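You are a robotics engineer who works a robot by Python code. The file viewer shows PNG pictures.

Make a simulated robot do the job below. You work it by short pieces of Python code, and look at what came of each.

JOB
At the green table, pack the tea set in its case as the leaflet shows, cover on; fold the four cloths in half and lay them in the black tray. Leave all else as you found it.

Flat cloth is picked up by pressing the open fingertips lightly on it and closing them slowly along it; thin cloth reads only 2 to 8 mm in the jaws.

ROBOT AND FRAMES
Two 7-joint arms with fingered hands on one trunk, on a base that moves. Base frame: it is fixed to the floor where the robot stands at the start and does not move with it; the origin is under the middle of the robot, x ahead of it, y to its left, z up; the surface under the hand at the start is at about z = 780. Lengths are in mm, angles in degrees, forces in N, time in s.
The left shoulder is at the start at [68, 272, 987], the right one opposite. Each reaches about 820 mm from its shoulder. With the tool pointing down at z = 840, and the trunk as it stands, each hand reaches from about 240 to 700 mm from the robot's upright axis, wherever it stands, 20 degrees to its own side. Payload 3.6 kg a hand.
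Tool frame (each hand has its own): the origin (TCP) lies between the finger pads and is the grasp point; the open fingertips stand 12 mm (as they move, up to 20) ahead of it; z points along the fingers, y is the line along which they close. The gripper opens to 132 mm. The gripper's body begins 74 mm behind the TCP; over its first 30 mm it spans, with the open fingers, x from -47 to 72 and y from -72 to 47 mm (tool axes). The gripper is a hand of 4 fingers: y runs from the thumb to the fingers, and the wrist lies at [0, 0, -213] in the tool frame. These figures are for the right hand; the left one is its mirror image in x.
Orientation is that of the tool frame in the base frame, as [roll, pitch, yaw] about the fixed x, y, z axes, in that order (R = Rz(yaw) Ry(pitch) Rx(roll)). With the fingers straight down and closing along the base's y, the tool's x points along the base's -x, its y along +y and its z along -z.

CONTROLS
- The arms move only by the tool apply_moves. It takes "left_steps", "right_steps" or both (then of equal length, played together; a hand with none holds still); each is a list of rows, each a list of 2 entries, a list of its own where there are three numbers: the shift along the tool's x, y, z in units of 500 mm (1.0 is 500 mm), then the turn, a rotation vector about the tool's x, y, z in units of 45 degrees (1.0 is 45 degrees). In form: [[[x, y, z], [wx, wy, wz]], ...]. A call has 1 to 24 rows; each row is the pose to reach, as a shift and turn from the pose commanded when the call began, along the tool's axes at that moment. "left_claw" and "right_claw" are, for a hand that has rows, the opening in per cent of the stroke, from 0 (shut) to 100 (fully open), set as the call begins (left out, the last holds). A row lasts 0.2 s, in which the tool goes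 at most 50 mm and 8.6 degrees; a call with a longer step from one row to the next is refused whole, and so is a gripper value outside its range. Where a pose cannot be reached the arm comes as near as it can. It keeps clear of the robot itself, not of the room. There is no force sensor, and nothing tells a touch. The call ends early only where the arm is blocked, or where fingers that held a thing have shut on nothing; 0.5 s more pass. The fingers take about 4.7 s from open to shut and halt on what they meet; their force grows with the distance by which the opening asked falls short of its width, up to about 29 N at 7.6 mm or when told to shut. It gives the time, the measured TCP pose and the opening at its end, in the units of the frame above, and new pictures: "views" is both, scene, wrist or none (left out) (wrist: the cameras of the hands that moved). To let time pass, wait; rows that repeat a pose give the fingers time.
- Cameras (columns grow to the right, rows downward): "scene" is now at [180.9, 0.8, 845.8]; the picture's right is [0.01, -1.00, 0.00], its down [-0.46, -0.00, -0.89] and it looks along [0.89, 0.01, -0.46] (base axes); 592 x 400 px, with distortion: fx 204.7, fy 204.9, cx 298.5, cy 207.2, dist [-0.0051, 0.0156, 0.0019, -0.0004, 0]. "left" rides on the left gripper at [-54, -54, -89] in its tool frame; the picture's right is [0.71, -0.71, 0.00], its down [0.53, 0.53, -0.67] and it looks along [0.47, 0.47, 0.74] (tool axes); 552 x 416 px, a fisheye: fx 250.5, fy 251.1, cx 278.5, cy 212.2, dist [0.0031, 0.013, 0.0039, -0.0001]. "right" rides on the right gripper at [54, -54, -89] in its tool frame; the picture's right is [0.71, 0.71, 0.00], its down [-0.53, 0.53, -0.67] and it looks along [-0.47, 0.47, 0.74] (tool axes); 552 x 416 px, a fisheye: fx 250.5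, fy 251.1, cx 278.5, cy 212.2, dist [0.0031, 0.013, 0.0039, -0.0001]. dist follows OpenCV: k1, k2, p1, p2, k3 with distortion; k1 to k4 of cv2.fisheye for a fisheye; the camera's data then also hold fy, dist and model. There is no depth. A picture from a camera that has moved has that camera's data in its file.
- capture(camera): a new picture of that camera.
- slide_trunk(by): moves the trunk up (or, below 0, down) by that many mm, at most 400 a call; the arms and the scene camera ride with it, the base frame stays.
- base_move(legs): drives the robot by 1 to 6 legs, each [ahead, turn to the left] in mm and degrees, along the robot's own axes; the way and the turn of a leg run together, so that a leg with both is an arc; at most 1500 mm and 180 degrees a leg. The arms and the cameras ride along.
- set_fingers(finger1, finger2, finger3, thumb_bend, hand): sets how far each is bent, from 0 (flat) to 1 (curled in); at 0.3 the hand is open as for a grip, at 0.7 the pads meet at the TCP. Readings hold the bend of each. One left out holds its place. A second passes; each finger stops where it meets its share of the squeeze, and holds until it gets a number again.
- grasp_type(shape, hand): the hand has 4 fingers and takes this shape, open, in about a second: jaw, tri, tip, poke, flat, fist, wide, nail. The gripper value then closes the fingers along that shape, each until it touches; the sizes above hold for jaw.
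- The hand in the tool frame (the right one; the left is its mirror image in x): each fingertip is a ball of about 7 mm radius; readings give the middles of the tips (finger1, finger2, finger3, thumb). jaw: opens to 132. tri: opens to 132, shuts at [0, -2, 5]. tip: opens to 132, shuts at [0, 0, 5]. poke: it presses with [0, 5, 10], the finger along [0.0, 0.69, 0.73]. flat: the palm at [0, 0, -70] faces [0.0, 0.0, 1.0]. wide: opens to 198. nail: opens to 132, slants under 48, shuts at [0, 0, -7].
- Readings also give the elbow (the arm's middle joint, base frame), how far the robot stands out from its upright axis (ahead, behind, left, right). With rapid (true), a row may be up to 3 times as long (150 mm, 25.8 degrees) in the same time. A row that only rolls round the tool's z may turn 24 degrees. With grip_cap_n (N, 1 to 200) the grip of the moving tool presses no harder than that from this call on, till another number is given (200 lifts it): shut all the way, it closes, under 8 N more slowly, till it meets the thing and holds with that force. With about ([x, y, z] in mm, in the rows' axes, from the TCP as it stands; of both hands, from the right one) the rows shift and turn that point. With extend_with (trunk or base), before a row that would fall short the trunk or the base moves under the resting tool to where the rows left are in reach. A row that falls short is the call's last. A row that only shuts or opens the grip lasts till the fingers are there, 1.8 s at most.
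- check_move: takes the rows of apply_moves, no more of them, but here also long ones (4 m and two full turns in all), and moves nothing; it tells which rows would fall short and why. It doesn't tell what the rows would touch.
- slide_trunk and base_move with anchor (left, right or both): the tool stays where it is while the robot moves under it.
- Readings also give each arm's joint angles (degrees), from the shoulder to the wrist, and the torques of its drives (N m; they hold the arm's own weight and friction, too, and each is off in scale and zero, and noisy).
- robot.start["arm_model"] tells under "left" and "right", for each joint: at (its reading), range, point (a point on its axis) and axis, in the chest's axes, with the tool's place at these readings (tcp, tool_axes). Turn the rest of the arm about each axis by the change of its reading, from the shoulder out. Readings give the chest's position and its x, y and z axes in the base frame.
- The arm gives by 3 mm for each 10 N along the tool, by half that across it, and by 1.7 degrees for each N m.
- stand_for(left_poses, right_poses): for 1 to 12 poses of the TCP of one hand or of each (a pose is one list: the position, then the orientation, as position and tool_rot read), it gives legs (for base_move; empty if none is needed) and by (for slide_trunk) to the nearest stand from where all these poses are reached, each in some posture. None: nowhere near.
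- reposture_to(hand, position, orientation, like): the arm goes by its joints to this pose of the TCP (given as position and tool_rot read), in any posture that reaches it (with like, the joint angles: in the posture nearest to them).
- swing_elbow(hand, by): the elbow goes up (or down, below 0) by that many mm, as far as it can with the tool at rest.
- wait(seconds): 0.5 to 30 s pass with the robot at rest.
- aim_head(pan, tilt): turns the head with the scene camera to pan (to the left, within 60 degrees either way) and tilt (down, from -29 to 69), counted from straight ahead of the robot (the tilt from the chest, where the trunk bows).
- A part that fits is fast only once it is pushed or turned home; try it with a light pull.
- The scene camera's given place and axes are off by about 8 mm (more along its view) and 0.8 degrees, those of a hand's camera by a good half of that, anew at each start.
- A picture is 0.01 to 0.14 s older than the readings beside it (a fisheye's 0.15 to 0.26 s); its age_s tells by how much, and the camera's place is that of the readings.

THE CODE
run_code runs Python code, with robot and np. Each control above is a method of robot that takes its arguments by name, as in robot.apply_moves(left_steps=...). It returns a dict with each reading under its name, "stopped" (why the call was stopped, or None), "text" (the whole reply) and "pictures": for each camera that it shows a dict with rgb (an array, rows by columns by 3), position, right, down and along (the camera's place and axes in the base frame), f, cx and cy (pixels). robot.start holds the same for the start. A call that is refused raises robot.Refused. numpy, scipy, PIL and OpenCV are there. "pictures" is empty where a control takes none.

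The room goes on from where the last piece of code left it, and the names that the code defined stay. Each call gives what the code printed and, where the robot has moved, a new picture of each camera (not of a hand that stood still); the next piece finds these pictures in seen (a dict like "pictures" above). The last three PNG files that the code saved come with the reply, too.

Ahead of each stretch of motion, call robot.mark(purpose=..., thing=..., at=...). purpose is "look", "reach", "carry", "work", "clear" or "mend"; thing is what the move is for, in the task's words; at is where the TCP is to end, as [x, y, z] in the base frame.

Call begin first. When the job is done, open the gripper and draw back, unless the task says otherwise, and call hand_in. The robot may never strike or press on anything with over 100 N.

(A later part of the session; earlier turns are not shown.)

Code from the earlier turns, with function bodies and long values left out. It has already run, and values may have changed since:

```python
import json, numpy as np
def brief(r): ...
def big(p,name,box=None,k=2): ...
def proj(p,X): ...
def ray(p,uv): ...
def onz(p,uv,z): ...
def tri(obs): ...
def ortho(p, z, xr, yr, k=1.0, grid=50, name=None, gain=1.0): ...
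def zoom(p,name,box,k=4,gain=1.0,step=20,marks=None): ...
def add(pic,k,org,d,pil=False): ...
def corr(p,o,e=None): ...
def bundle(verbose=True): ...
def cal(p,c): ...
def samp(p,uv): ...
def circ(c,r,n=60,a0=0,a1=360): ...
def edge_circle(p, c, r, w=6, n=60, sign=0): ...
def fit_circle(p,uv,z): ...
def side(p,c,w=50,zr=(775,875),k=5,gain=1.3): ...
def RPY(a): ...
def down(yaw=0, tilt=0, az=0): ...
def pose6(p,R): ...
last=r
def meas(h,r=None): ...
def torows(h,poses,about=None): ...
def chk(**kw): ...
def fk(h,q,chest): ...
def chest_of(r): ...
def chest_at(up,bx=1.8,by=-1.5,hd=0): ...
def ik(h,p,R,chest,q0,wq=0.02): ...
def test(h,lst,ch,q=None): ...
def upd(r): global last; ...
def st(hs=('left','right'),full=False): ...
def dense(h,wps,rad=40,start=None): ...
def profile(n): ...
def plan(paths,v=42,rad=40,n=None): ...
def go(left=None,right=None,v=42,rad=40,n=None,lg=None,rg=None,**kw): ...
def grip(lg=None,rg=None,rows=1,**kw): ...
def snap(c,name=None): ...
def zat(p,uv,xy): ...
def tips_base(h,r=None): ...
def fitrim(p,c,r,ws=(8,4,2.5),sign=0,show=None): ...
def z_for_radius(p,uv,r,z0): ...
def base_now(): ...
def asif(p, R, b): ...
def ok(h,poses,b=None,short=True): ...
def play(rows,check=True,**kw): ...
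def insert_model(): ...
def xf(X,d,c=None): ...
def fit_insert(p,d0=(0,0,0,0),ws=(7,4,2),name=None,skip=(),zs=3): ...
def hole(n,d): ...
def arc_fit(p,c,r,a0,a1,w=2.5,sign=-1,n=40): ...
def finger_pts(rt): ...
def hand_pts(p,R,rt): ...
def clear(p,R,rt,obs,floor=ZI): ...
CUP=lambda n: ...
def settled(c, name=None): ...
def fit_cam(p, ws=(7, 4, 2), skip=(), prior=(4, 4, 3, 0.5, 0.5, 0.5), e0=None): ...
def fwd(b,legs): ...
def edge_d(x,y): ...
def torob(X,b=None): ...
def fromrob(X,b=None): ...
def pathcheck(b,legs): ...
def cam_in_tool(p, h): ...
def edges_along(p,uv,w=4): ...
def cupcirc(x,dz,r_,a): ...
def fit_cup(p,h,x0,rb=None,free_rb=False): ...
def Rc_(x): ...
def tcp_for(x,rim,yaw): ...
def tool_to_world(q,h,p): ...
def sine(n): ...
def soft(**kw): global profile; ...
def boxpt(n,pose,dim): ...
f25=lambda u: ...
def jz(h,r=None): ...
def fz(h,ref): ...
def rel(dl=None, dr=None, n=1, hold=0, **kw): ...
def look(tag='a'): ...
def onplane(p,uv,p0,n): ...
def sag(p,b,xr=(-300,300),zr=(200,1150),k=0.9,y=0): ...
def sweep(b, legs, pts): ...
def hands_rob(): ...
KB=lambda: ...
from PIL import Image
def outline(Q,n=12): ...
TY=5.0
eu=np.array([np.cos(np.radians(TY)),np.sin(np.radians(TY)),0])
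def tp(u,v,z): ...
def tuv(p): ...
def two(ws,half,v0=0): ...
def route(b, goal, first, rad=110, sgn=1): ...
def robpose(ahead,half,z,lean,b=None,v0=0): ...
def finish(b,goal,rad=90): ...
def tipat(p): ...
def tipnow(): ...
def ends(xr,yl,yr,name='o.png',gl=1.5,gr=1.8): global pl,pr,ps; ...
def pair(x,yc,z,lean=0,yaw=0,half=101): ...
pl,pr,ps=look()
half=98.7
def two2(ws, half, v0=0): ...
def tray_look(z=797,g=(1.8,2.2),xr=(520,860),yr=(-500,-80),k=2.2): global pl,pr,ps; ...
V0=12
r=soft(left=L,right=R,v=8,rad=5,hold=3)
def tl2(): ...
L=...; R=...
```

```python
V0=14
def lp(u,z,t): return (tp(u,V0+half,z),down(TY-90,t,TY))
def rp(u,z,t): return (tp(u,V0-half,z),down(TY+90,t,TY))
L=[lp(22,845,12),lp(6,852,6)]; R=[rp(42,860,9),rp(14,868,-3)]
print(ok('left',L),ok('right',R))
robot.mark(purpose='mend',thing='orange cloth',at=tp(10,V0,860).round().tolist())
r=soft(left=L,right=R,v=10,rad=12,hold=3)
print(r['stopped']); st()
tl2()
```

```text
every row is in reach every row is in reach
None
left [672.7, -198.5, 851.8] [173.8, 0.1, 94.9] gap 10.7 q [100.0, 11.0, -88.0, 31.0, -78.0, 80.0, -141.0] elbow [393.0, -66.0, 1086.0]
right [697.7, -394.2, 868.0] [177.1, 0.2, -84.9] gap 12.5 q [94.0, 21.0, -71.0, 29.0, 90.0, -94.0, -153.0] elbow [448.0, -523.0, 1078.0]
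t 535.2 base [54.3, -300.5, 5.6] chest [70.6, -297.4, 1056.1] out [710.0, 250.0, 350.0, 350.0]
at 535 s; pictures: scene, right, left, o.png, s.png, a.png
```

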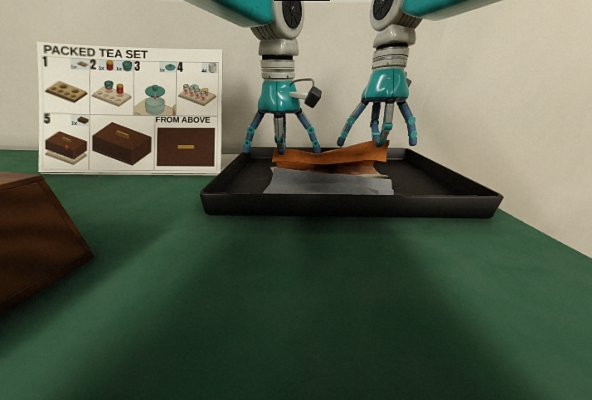

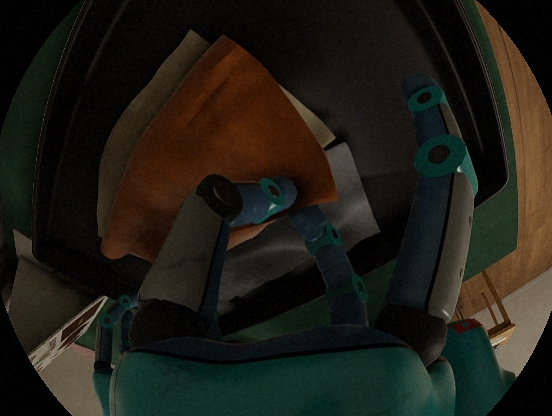

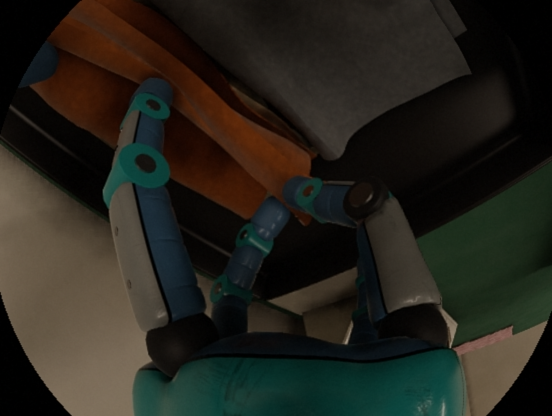

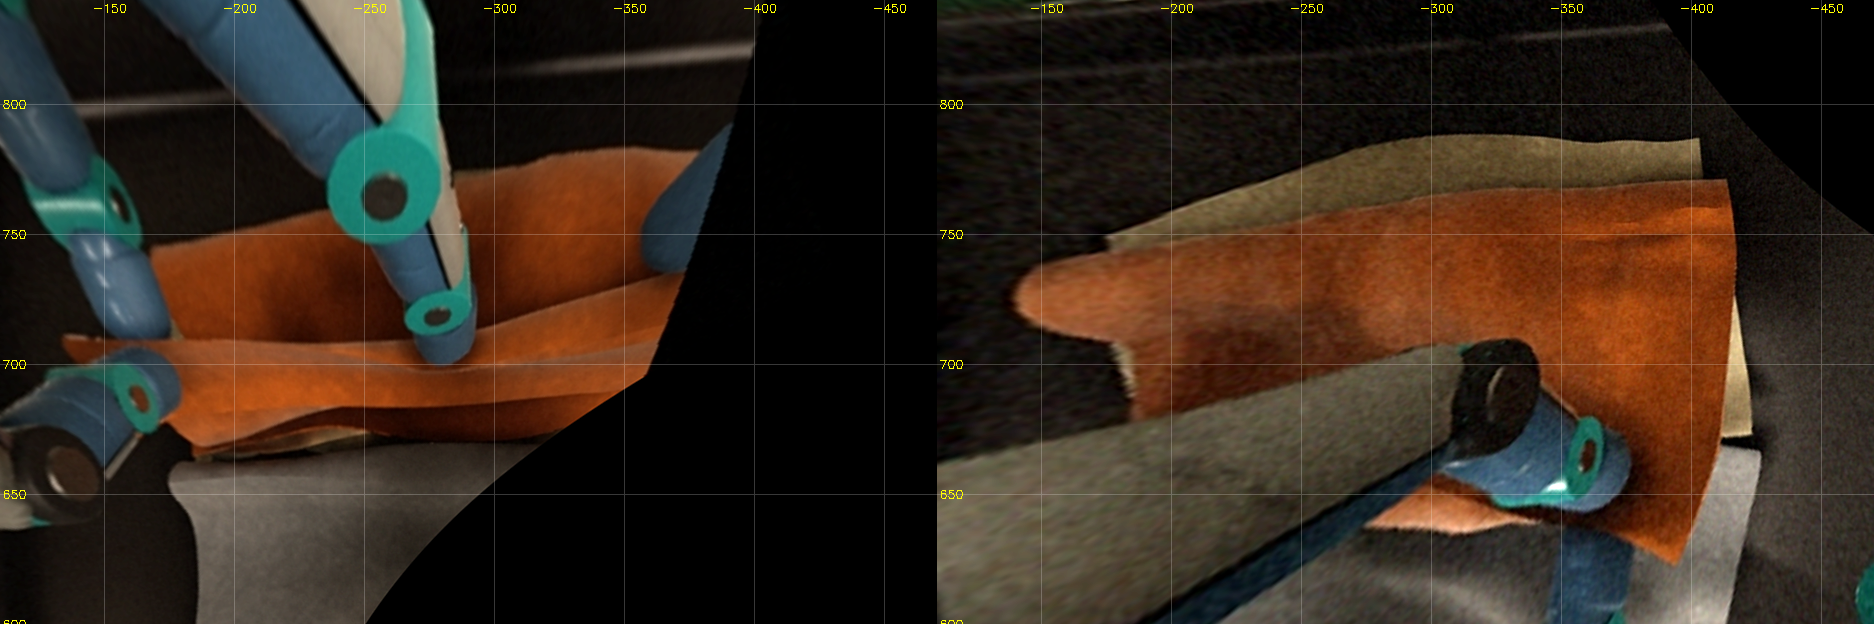

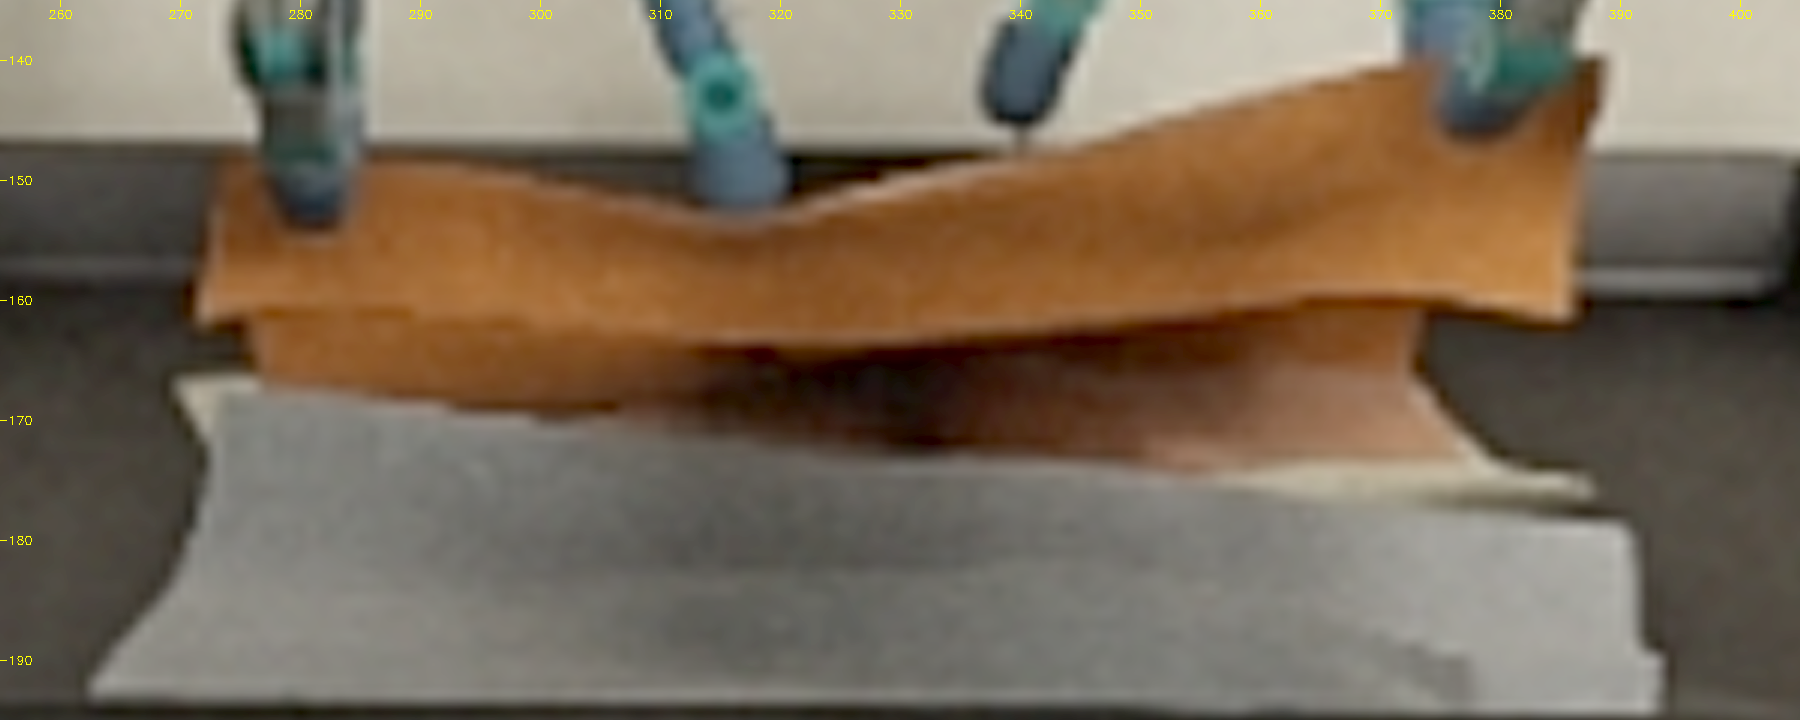

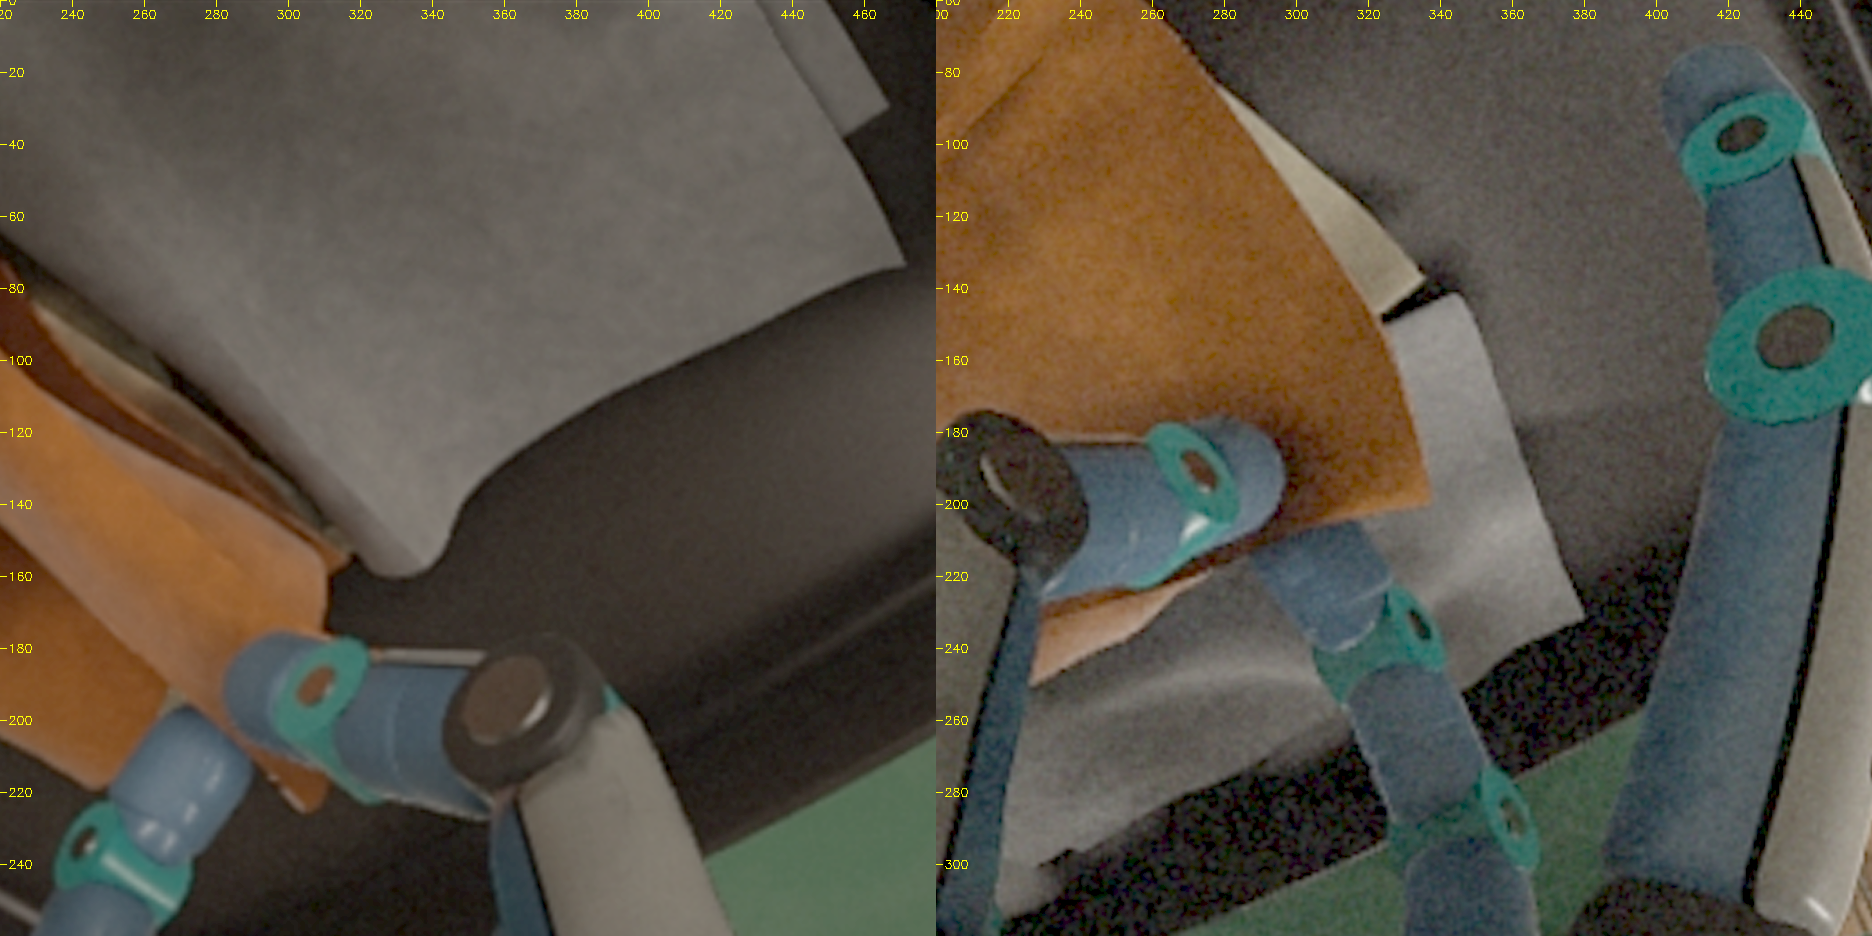

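```python
L=[lp(3,836,6),lp(23,817,11)]; R=[rp(12,850,-3),rp(46,820,6)]
print(ok('left',L),ok('right',R))
robot.mark(purpose='work',thing='orange cloth',at=tp(35,V0,818).round().tolist())
r=soft(left=L,right=R,v=7,rad=5,hold=3)
print(r['stopped']); st()
tl2()
```

```text
every row is in reach every row is in reach
None
left [688.8, -196.1, 817.3] [169.1, -0.1, 95.1] gap 10.7 q [97.0, 9.0, -90.0, 30.0, -82.0, 73.0, -140.0] elbow [392.0, -69.0, 1066.0]
right [728.8, -391.4, 820.1] [-174.2, -0.2, -85.1] gap 12.5 q [89.0, 19.0, -72.0, 28.0, 84.0, -82.0, -153.0] elbow [447.0, -520.0, 1052.0]
t 538.9 base [54.3, -300.5, 5.6] chest [70.6, -297.3, 1056.1] out [730.0, 250.0, 350.0, 350.0]
at 539 s; pictures: scene, right, left, o.png, s.png, a.png
```

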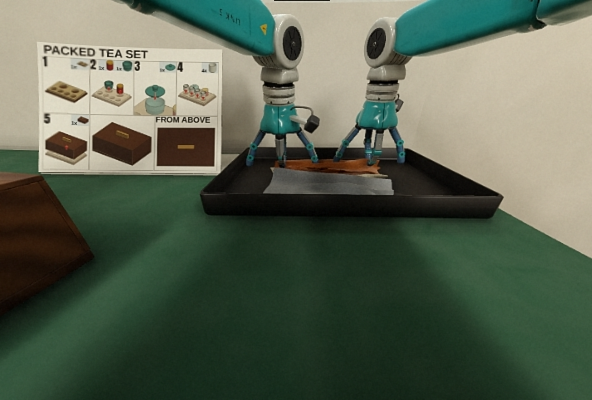

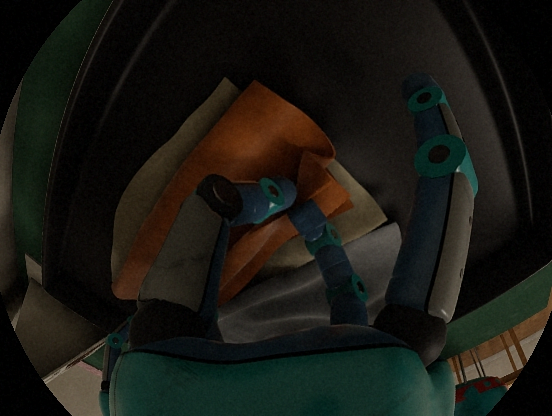

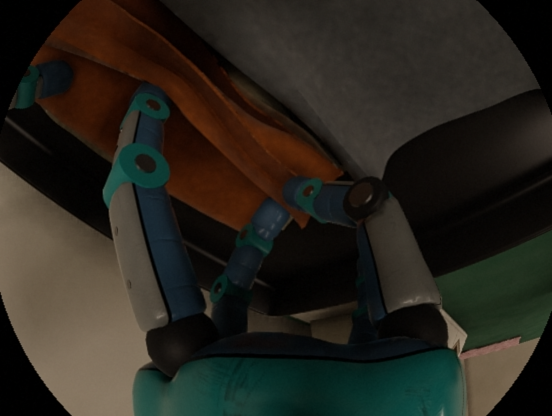

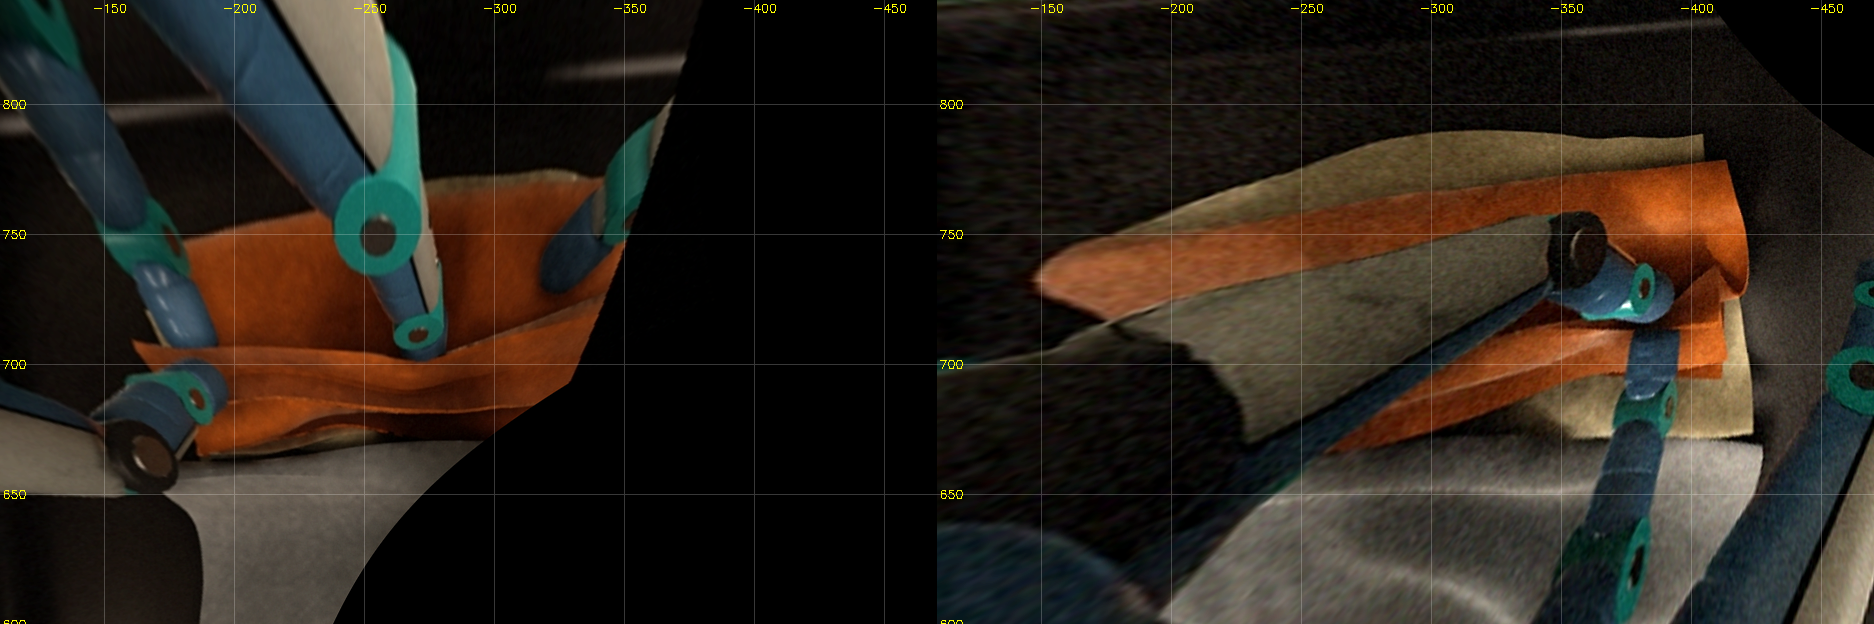

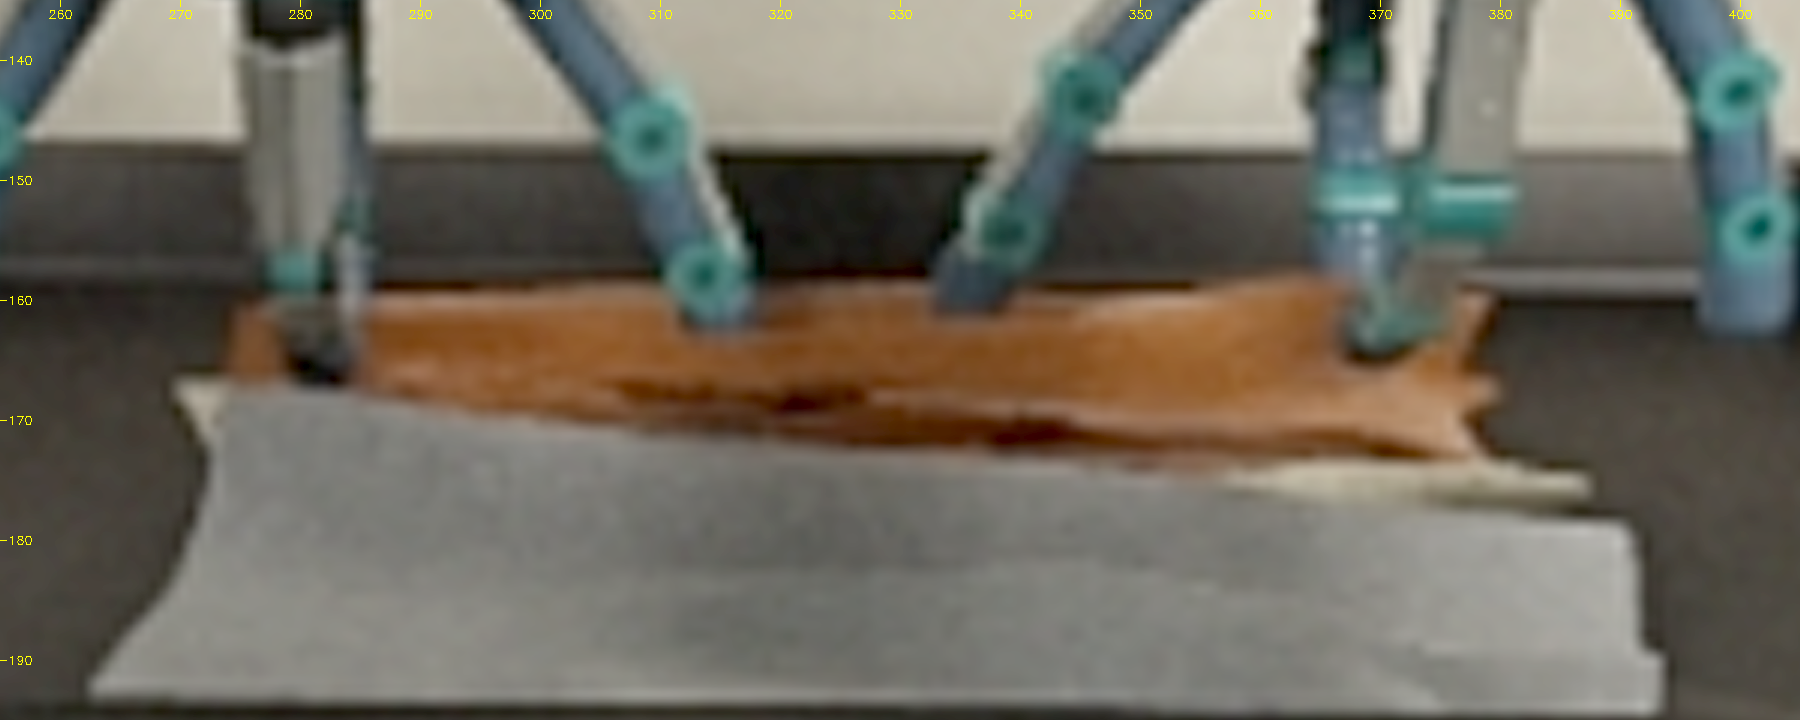

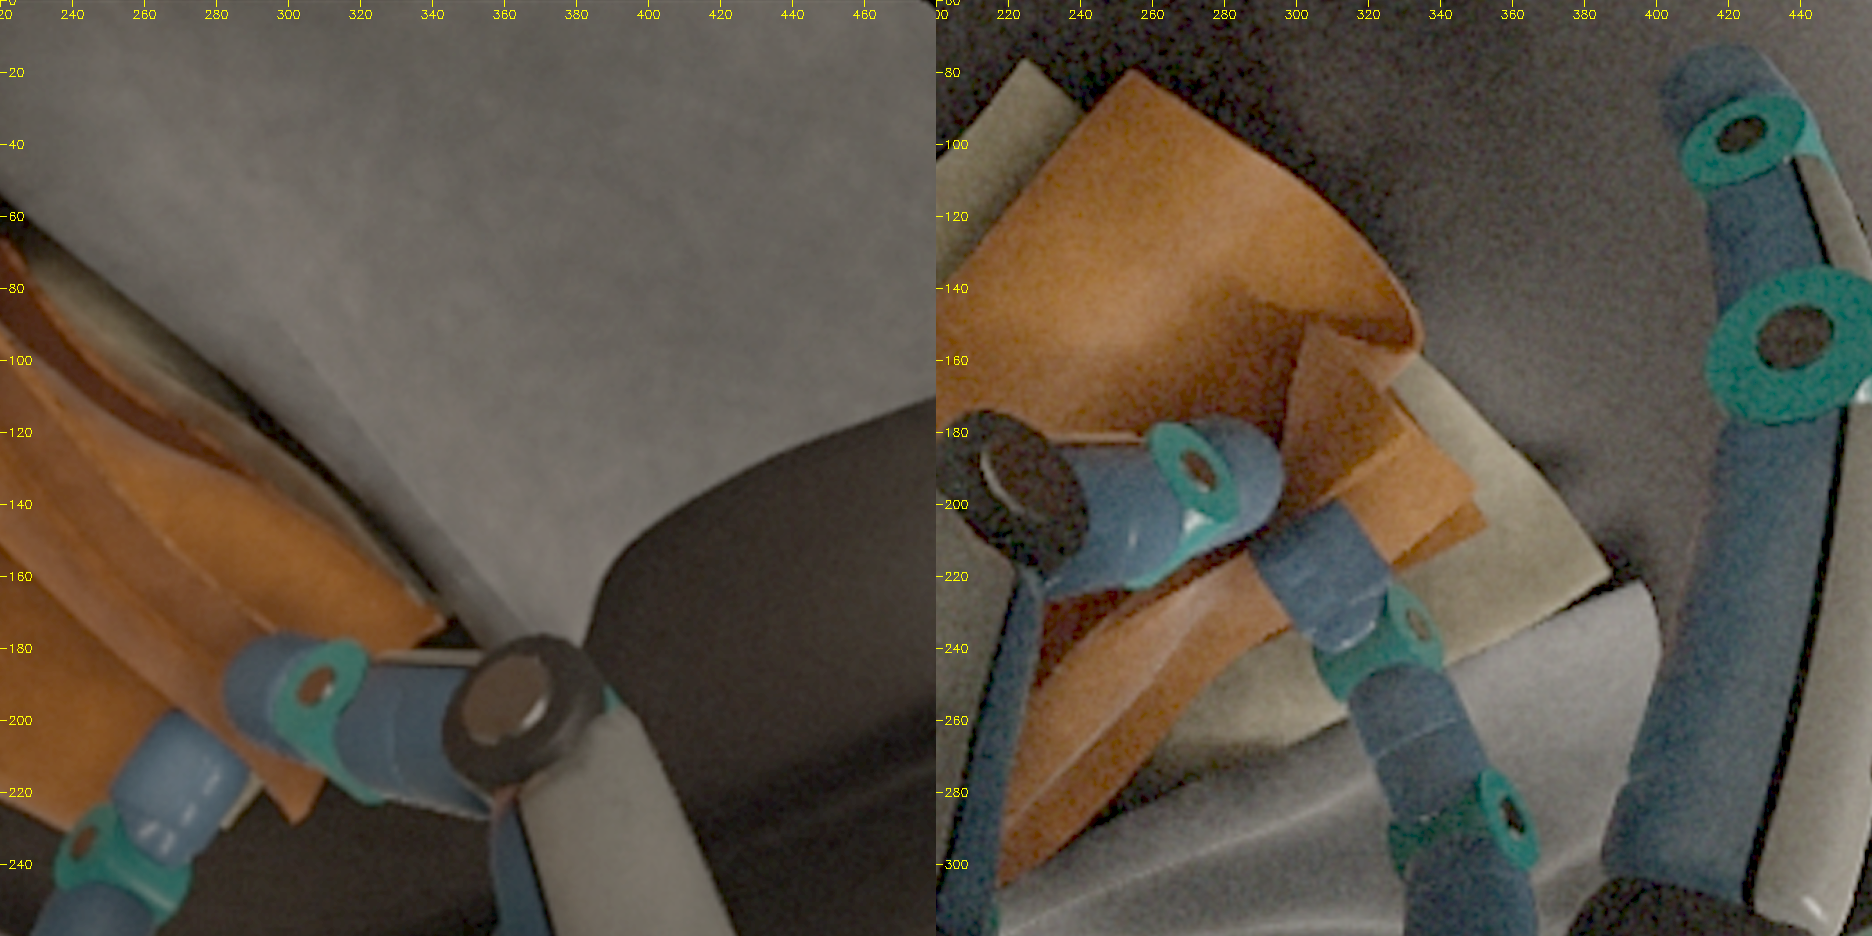

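```python
for h,f,us in (('left',lp,(23,35,45,55,65)),('right',rp,(46,58,68,78,88))):
    out=[]
    for u in us:
        for t in range(0,40,1):
            if 'every' in ok(h,[f(u,810,t)]): out.append((u,t)); break
    print(h,out)
st(full=True)
zoom(pr,'r.png',(90,50,410,330),5,2.2); zoom(pl,'l.png',(30,0,380,260),5,2.0)
```

```text
left [(23, 7), (35, 12), (45, 15), (55, 18), (65, 21)]
right [(46, 3), (58, 7), (68, 10), (78, 13), (88, 16)]
left [688.8, -196.1, 817.3] [169.1, -0.1, 95.1] gap 10.7 q [97.0, 9.0, -90.0, 30.0, -82.0, 73.0, -140.0] elbow [392.0, -69.0, 1066.0]
   tips [[-76.1, -0.5, 4.2], [-0.2, 9.2, 1.3], [75.4, -0.2, 4.3], [-0.6, -5.1, 2.8]] bend [0.28, 0.7, 0.28, 0.69] tau [17.31, 4.77, 2.6, -1.52, -0.19, 0.13, 0.0]
right [728.8, -391.4, 820.1] [-174.2, -0.2, -85.1] gap 12.5 q [89.0, 19.0, -72.0, 28.0, 84.0, -82.0, -153.0] elbow [447.0, -520.0, 1052.0]
   tips [[75.1, 0.3, 3.3], [-0.1, 12.6, 2.6], [-76.2, 0.7, 4.0], [-0.1, -0.8, 2.2]] bend [0.28, 0.68, 0.27, 0.73] tau [16.73, 5.98, 3.28, -0.05, -0.19, 0.05, 0.03]
t 538.9 base [54.3, -300.5, 5.6] chest [70.6, -297.3, 1056.1] out [730.0, 250.0, 350.0, 350.0]
at 539 s; pictures: scene, r.png, l.png
```

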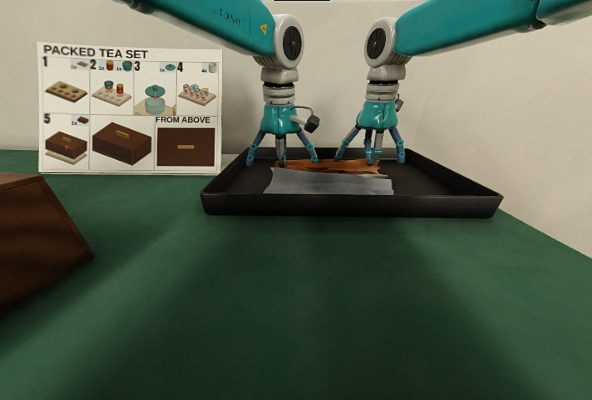

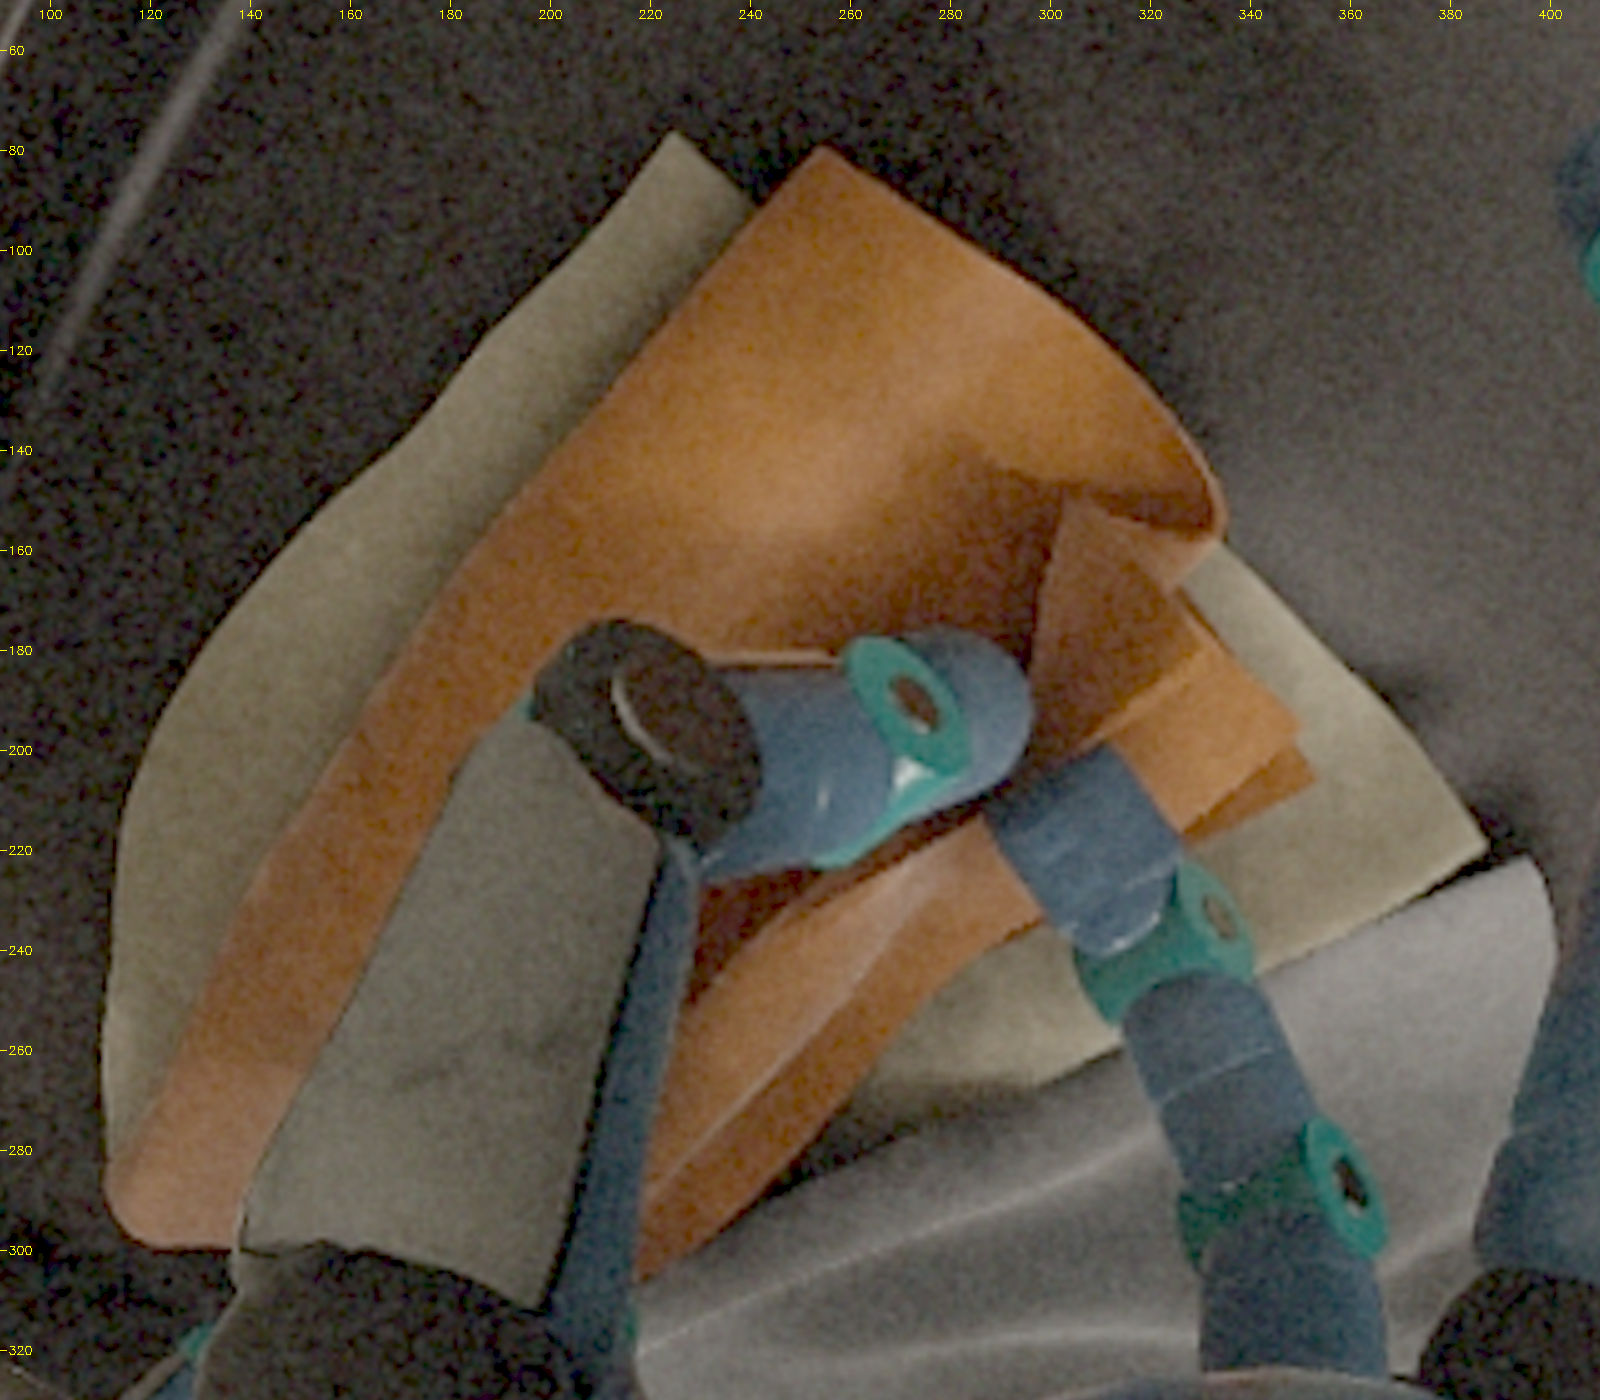

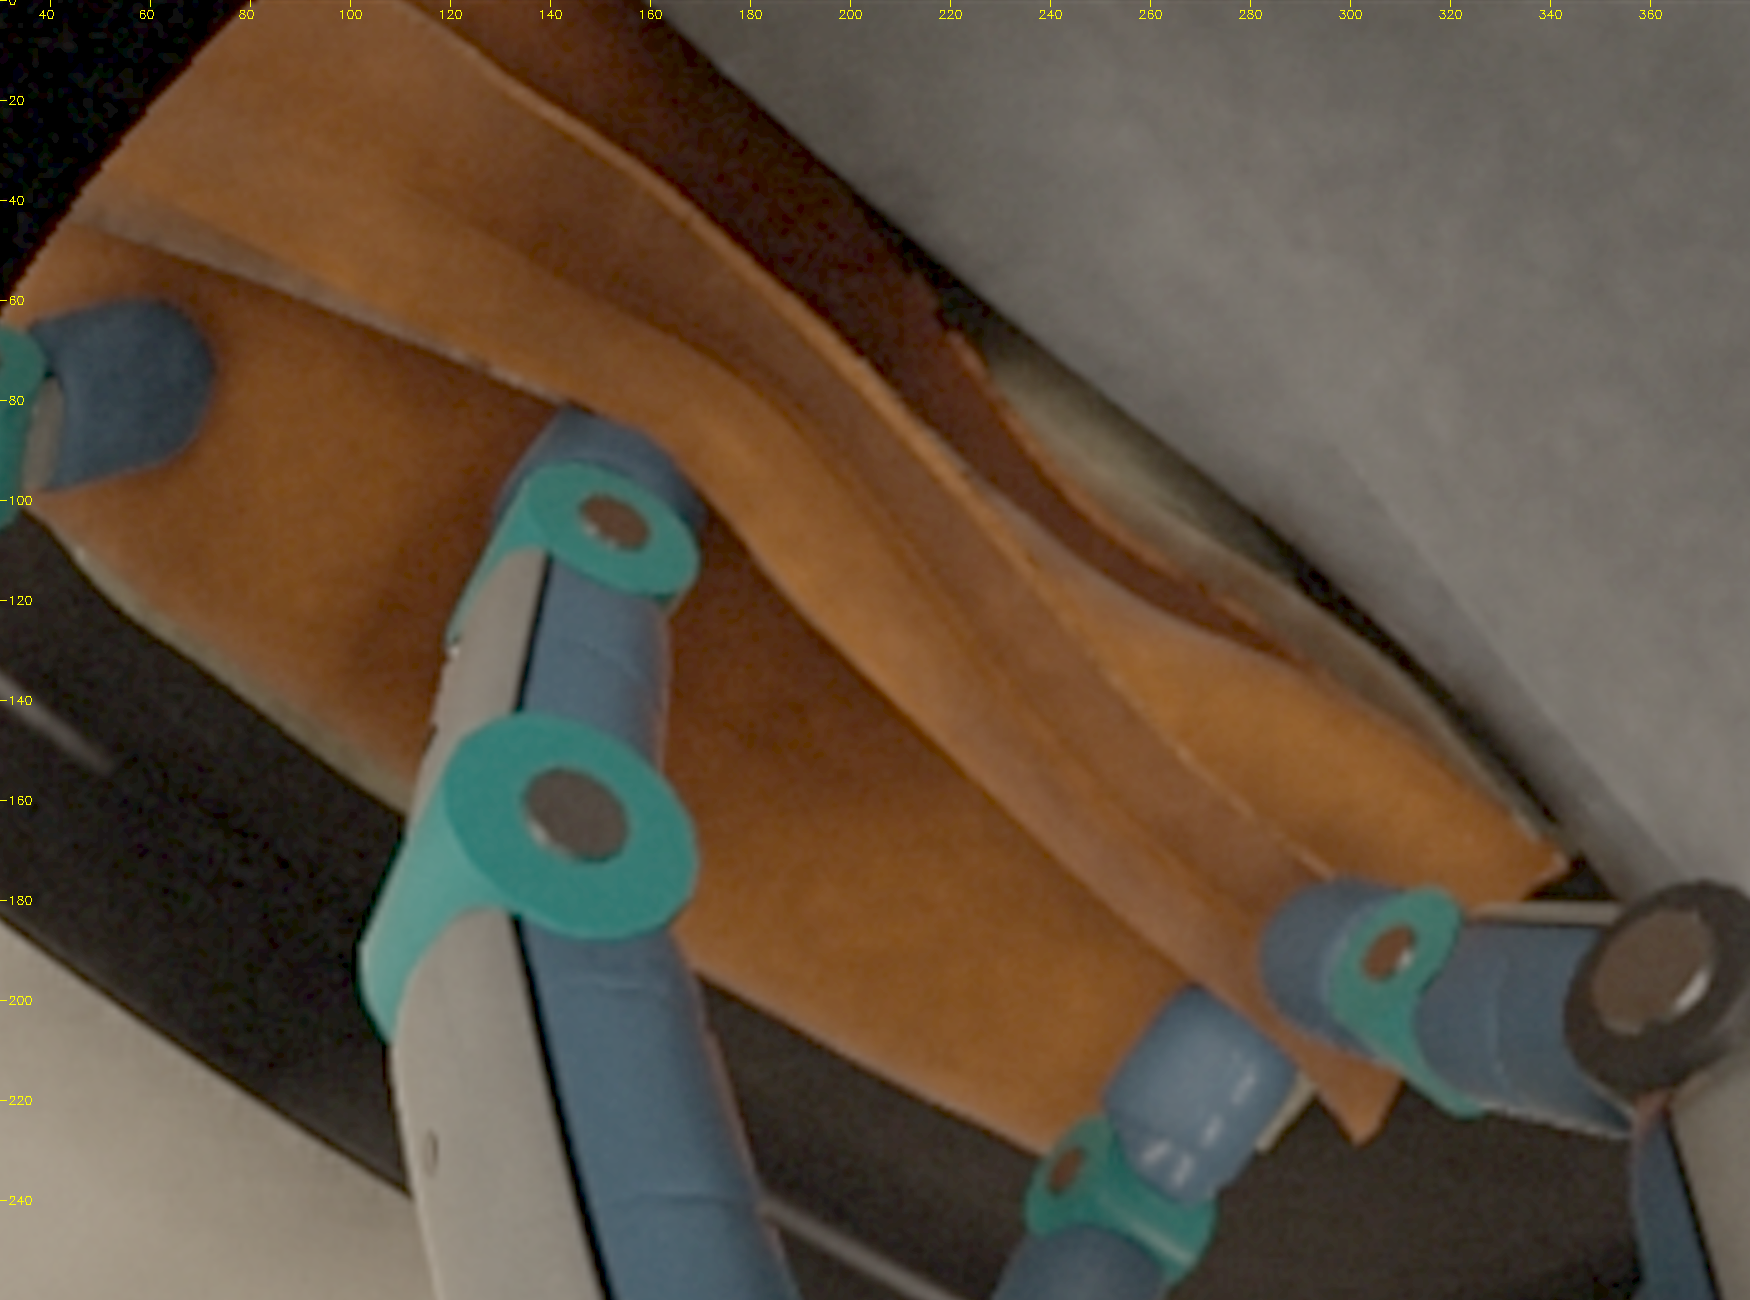

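```python
ref=last
L=[lp(22,804,8)]; R=[rp(44,803,3.5)]
print(ok('left',L),ok('right',R))
robot.mark(purpose='work',thing='orange cloth',at=tp(33,V0,804).round().tolist())
r=soft(left=L,right=R,v=5,rad=5,hold=2)
print(r['stopped']); st(full=True); print(fz('left',ref),fz('right',ref))
tl2()
```

```text
every row is in reach every row is in reach
None
left [686.3, -197.0, 805.5] [171.6, 0.1, 95.3] gap 10.8 q [95.0, -2.0, -88.0, 7.0, -80.0, 76.0, -153.0] elbow [377.0, -122.0, 1044.0]
   tips [[-76.1, -0.5, 4.2], [-0.2, 9.2, 1.3], [75.4, -0.2, 4.3], [-0.6, -5.1, 2.8]] bend [0.28, 0.7, 0.28, 0.69] tau [14.61, 4.34, 1.04, -1.51, -0.18, 0.3, -0.05]
right [725.8, -392.0, 803.9] [-176.3, -0.1, -85.0] gap 12.8 q [90.0, 12.0, -71.0, 13.0, 85.0, -81.0, -161.0] elbow [437.0, -481.0, 1046.0]
   tips [[75.1, 0.3, 3.3], [-0.1, 12.6, 2.6], [-76.2, 0.7, 4.0], [-0.1, -0.8, 2.2]] bend [0.28, 0.68, 0.27, 0.73] tau [13.97, 5.51, 1.67, 0.11, -0.35, -0.24, 0.06]
t 540.9 base [54.3, -300.5, 5.6] chest [69.8, -297.8, 1058.2] out [730.0, 250.0, 360.0, 350.0]
4.5 4.7
at 541 s; pictures: scene, right, left, o.png, s.png, a.png
```

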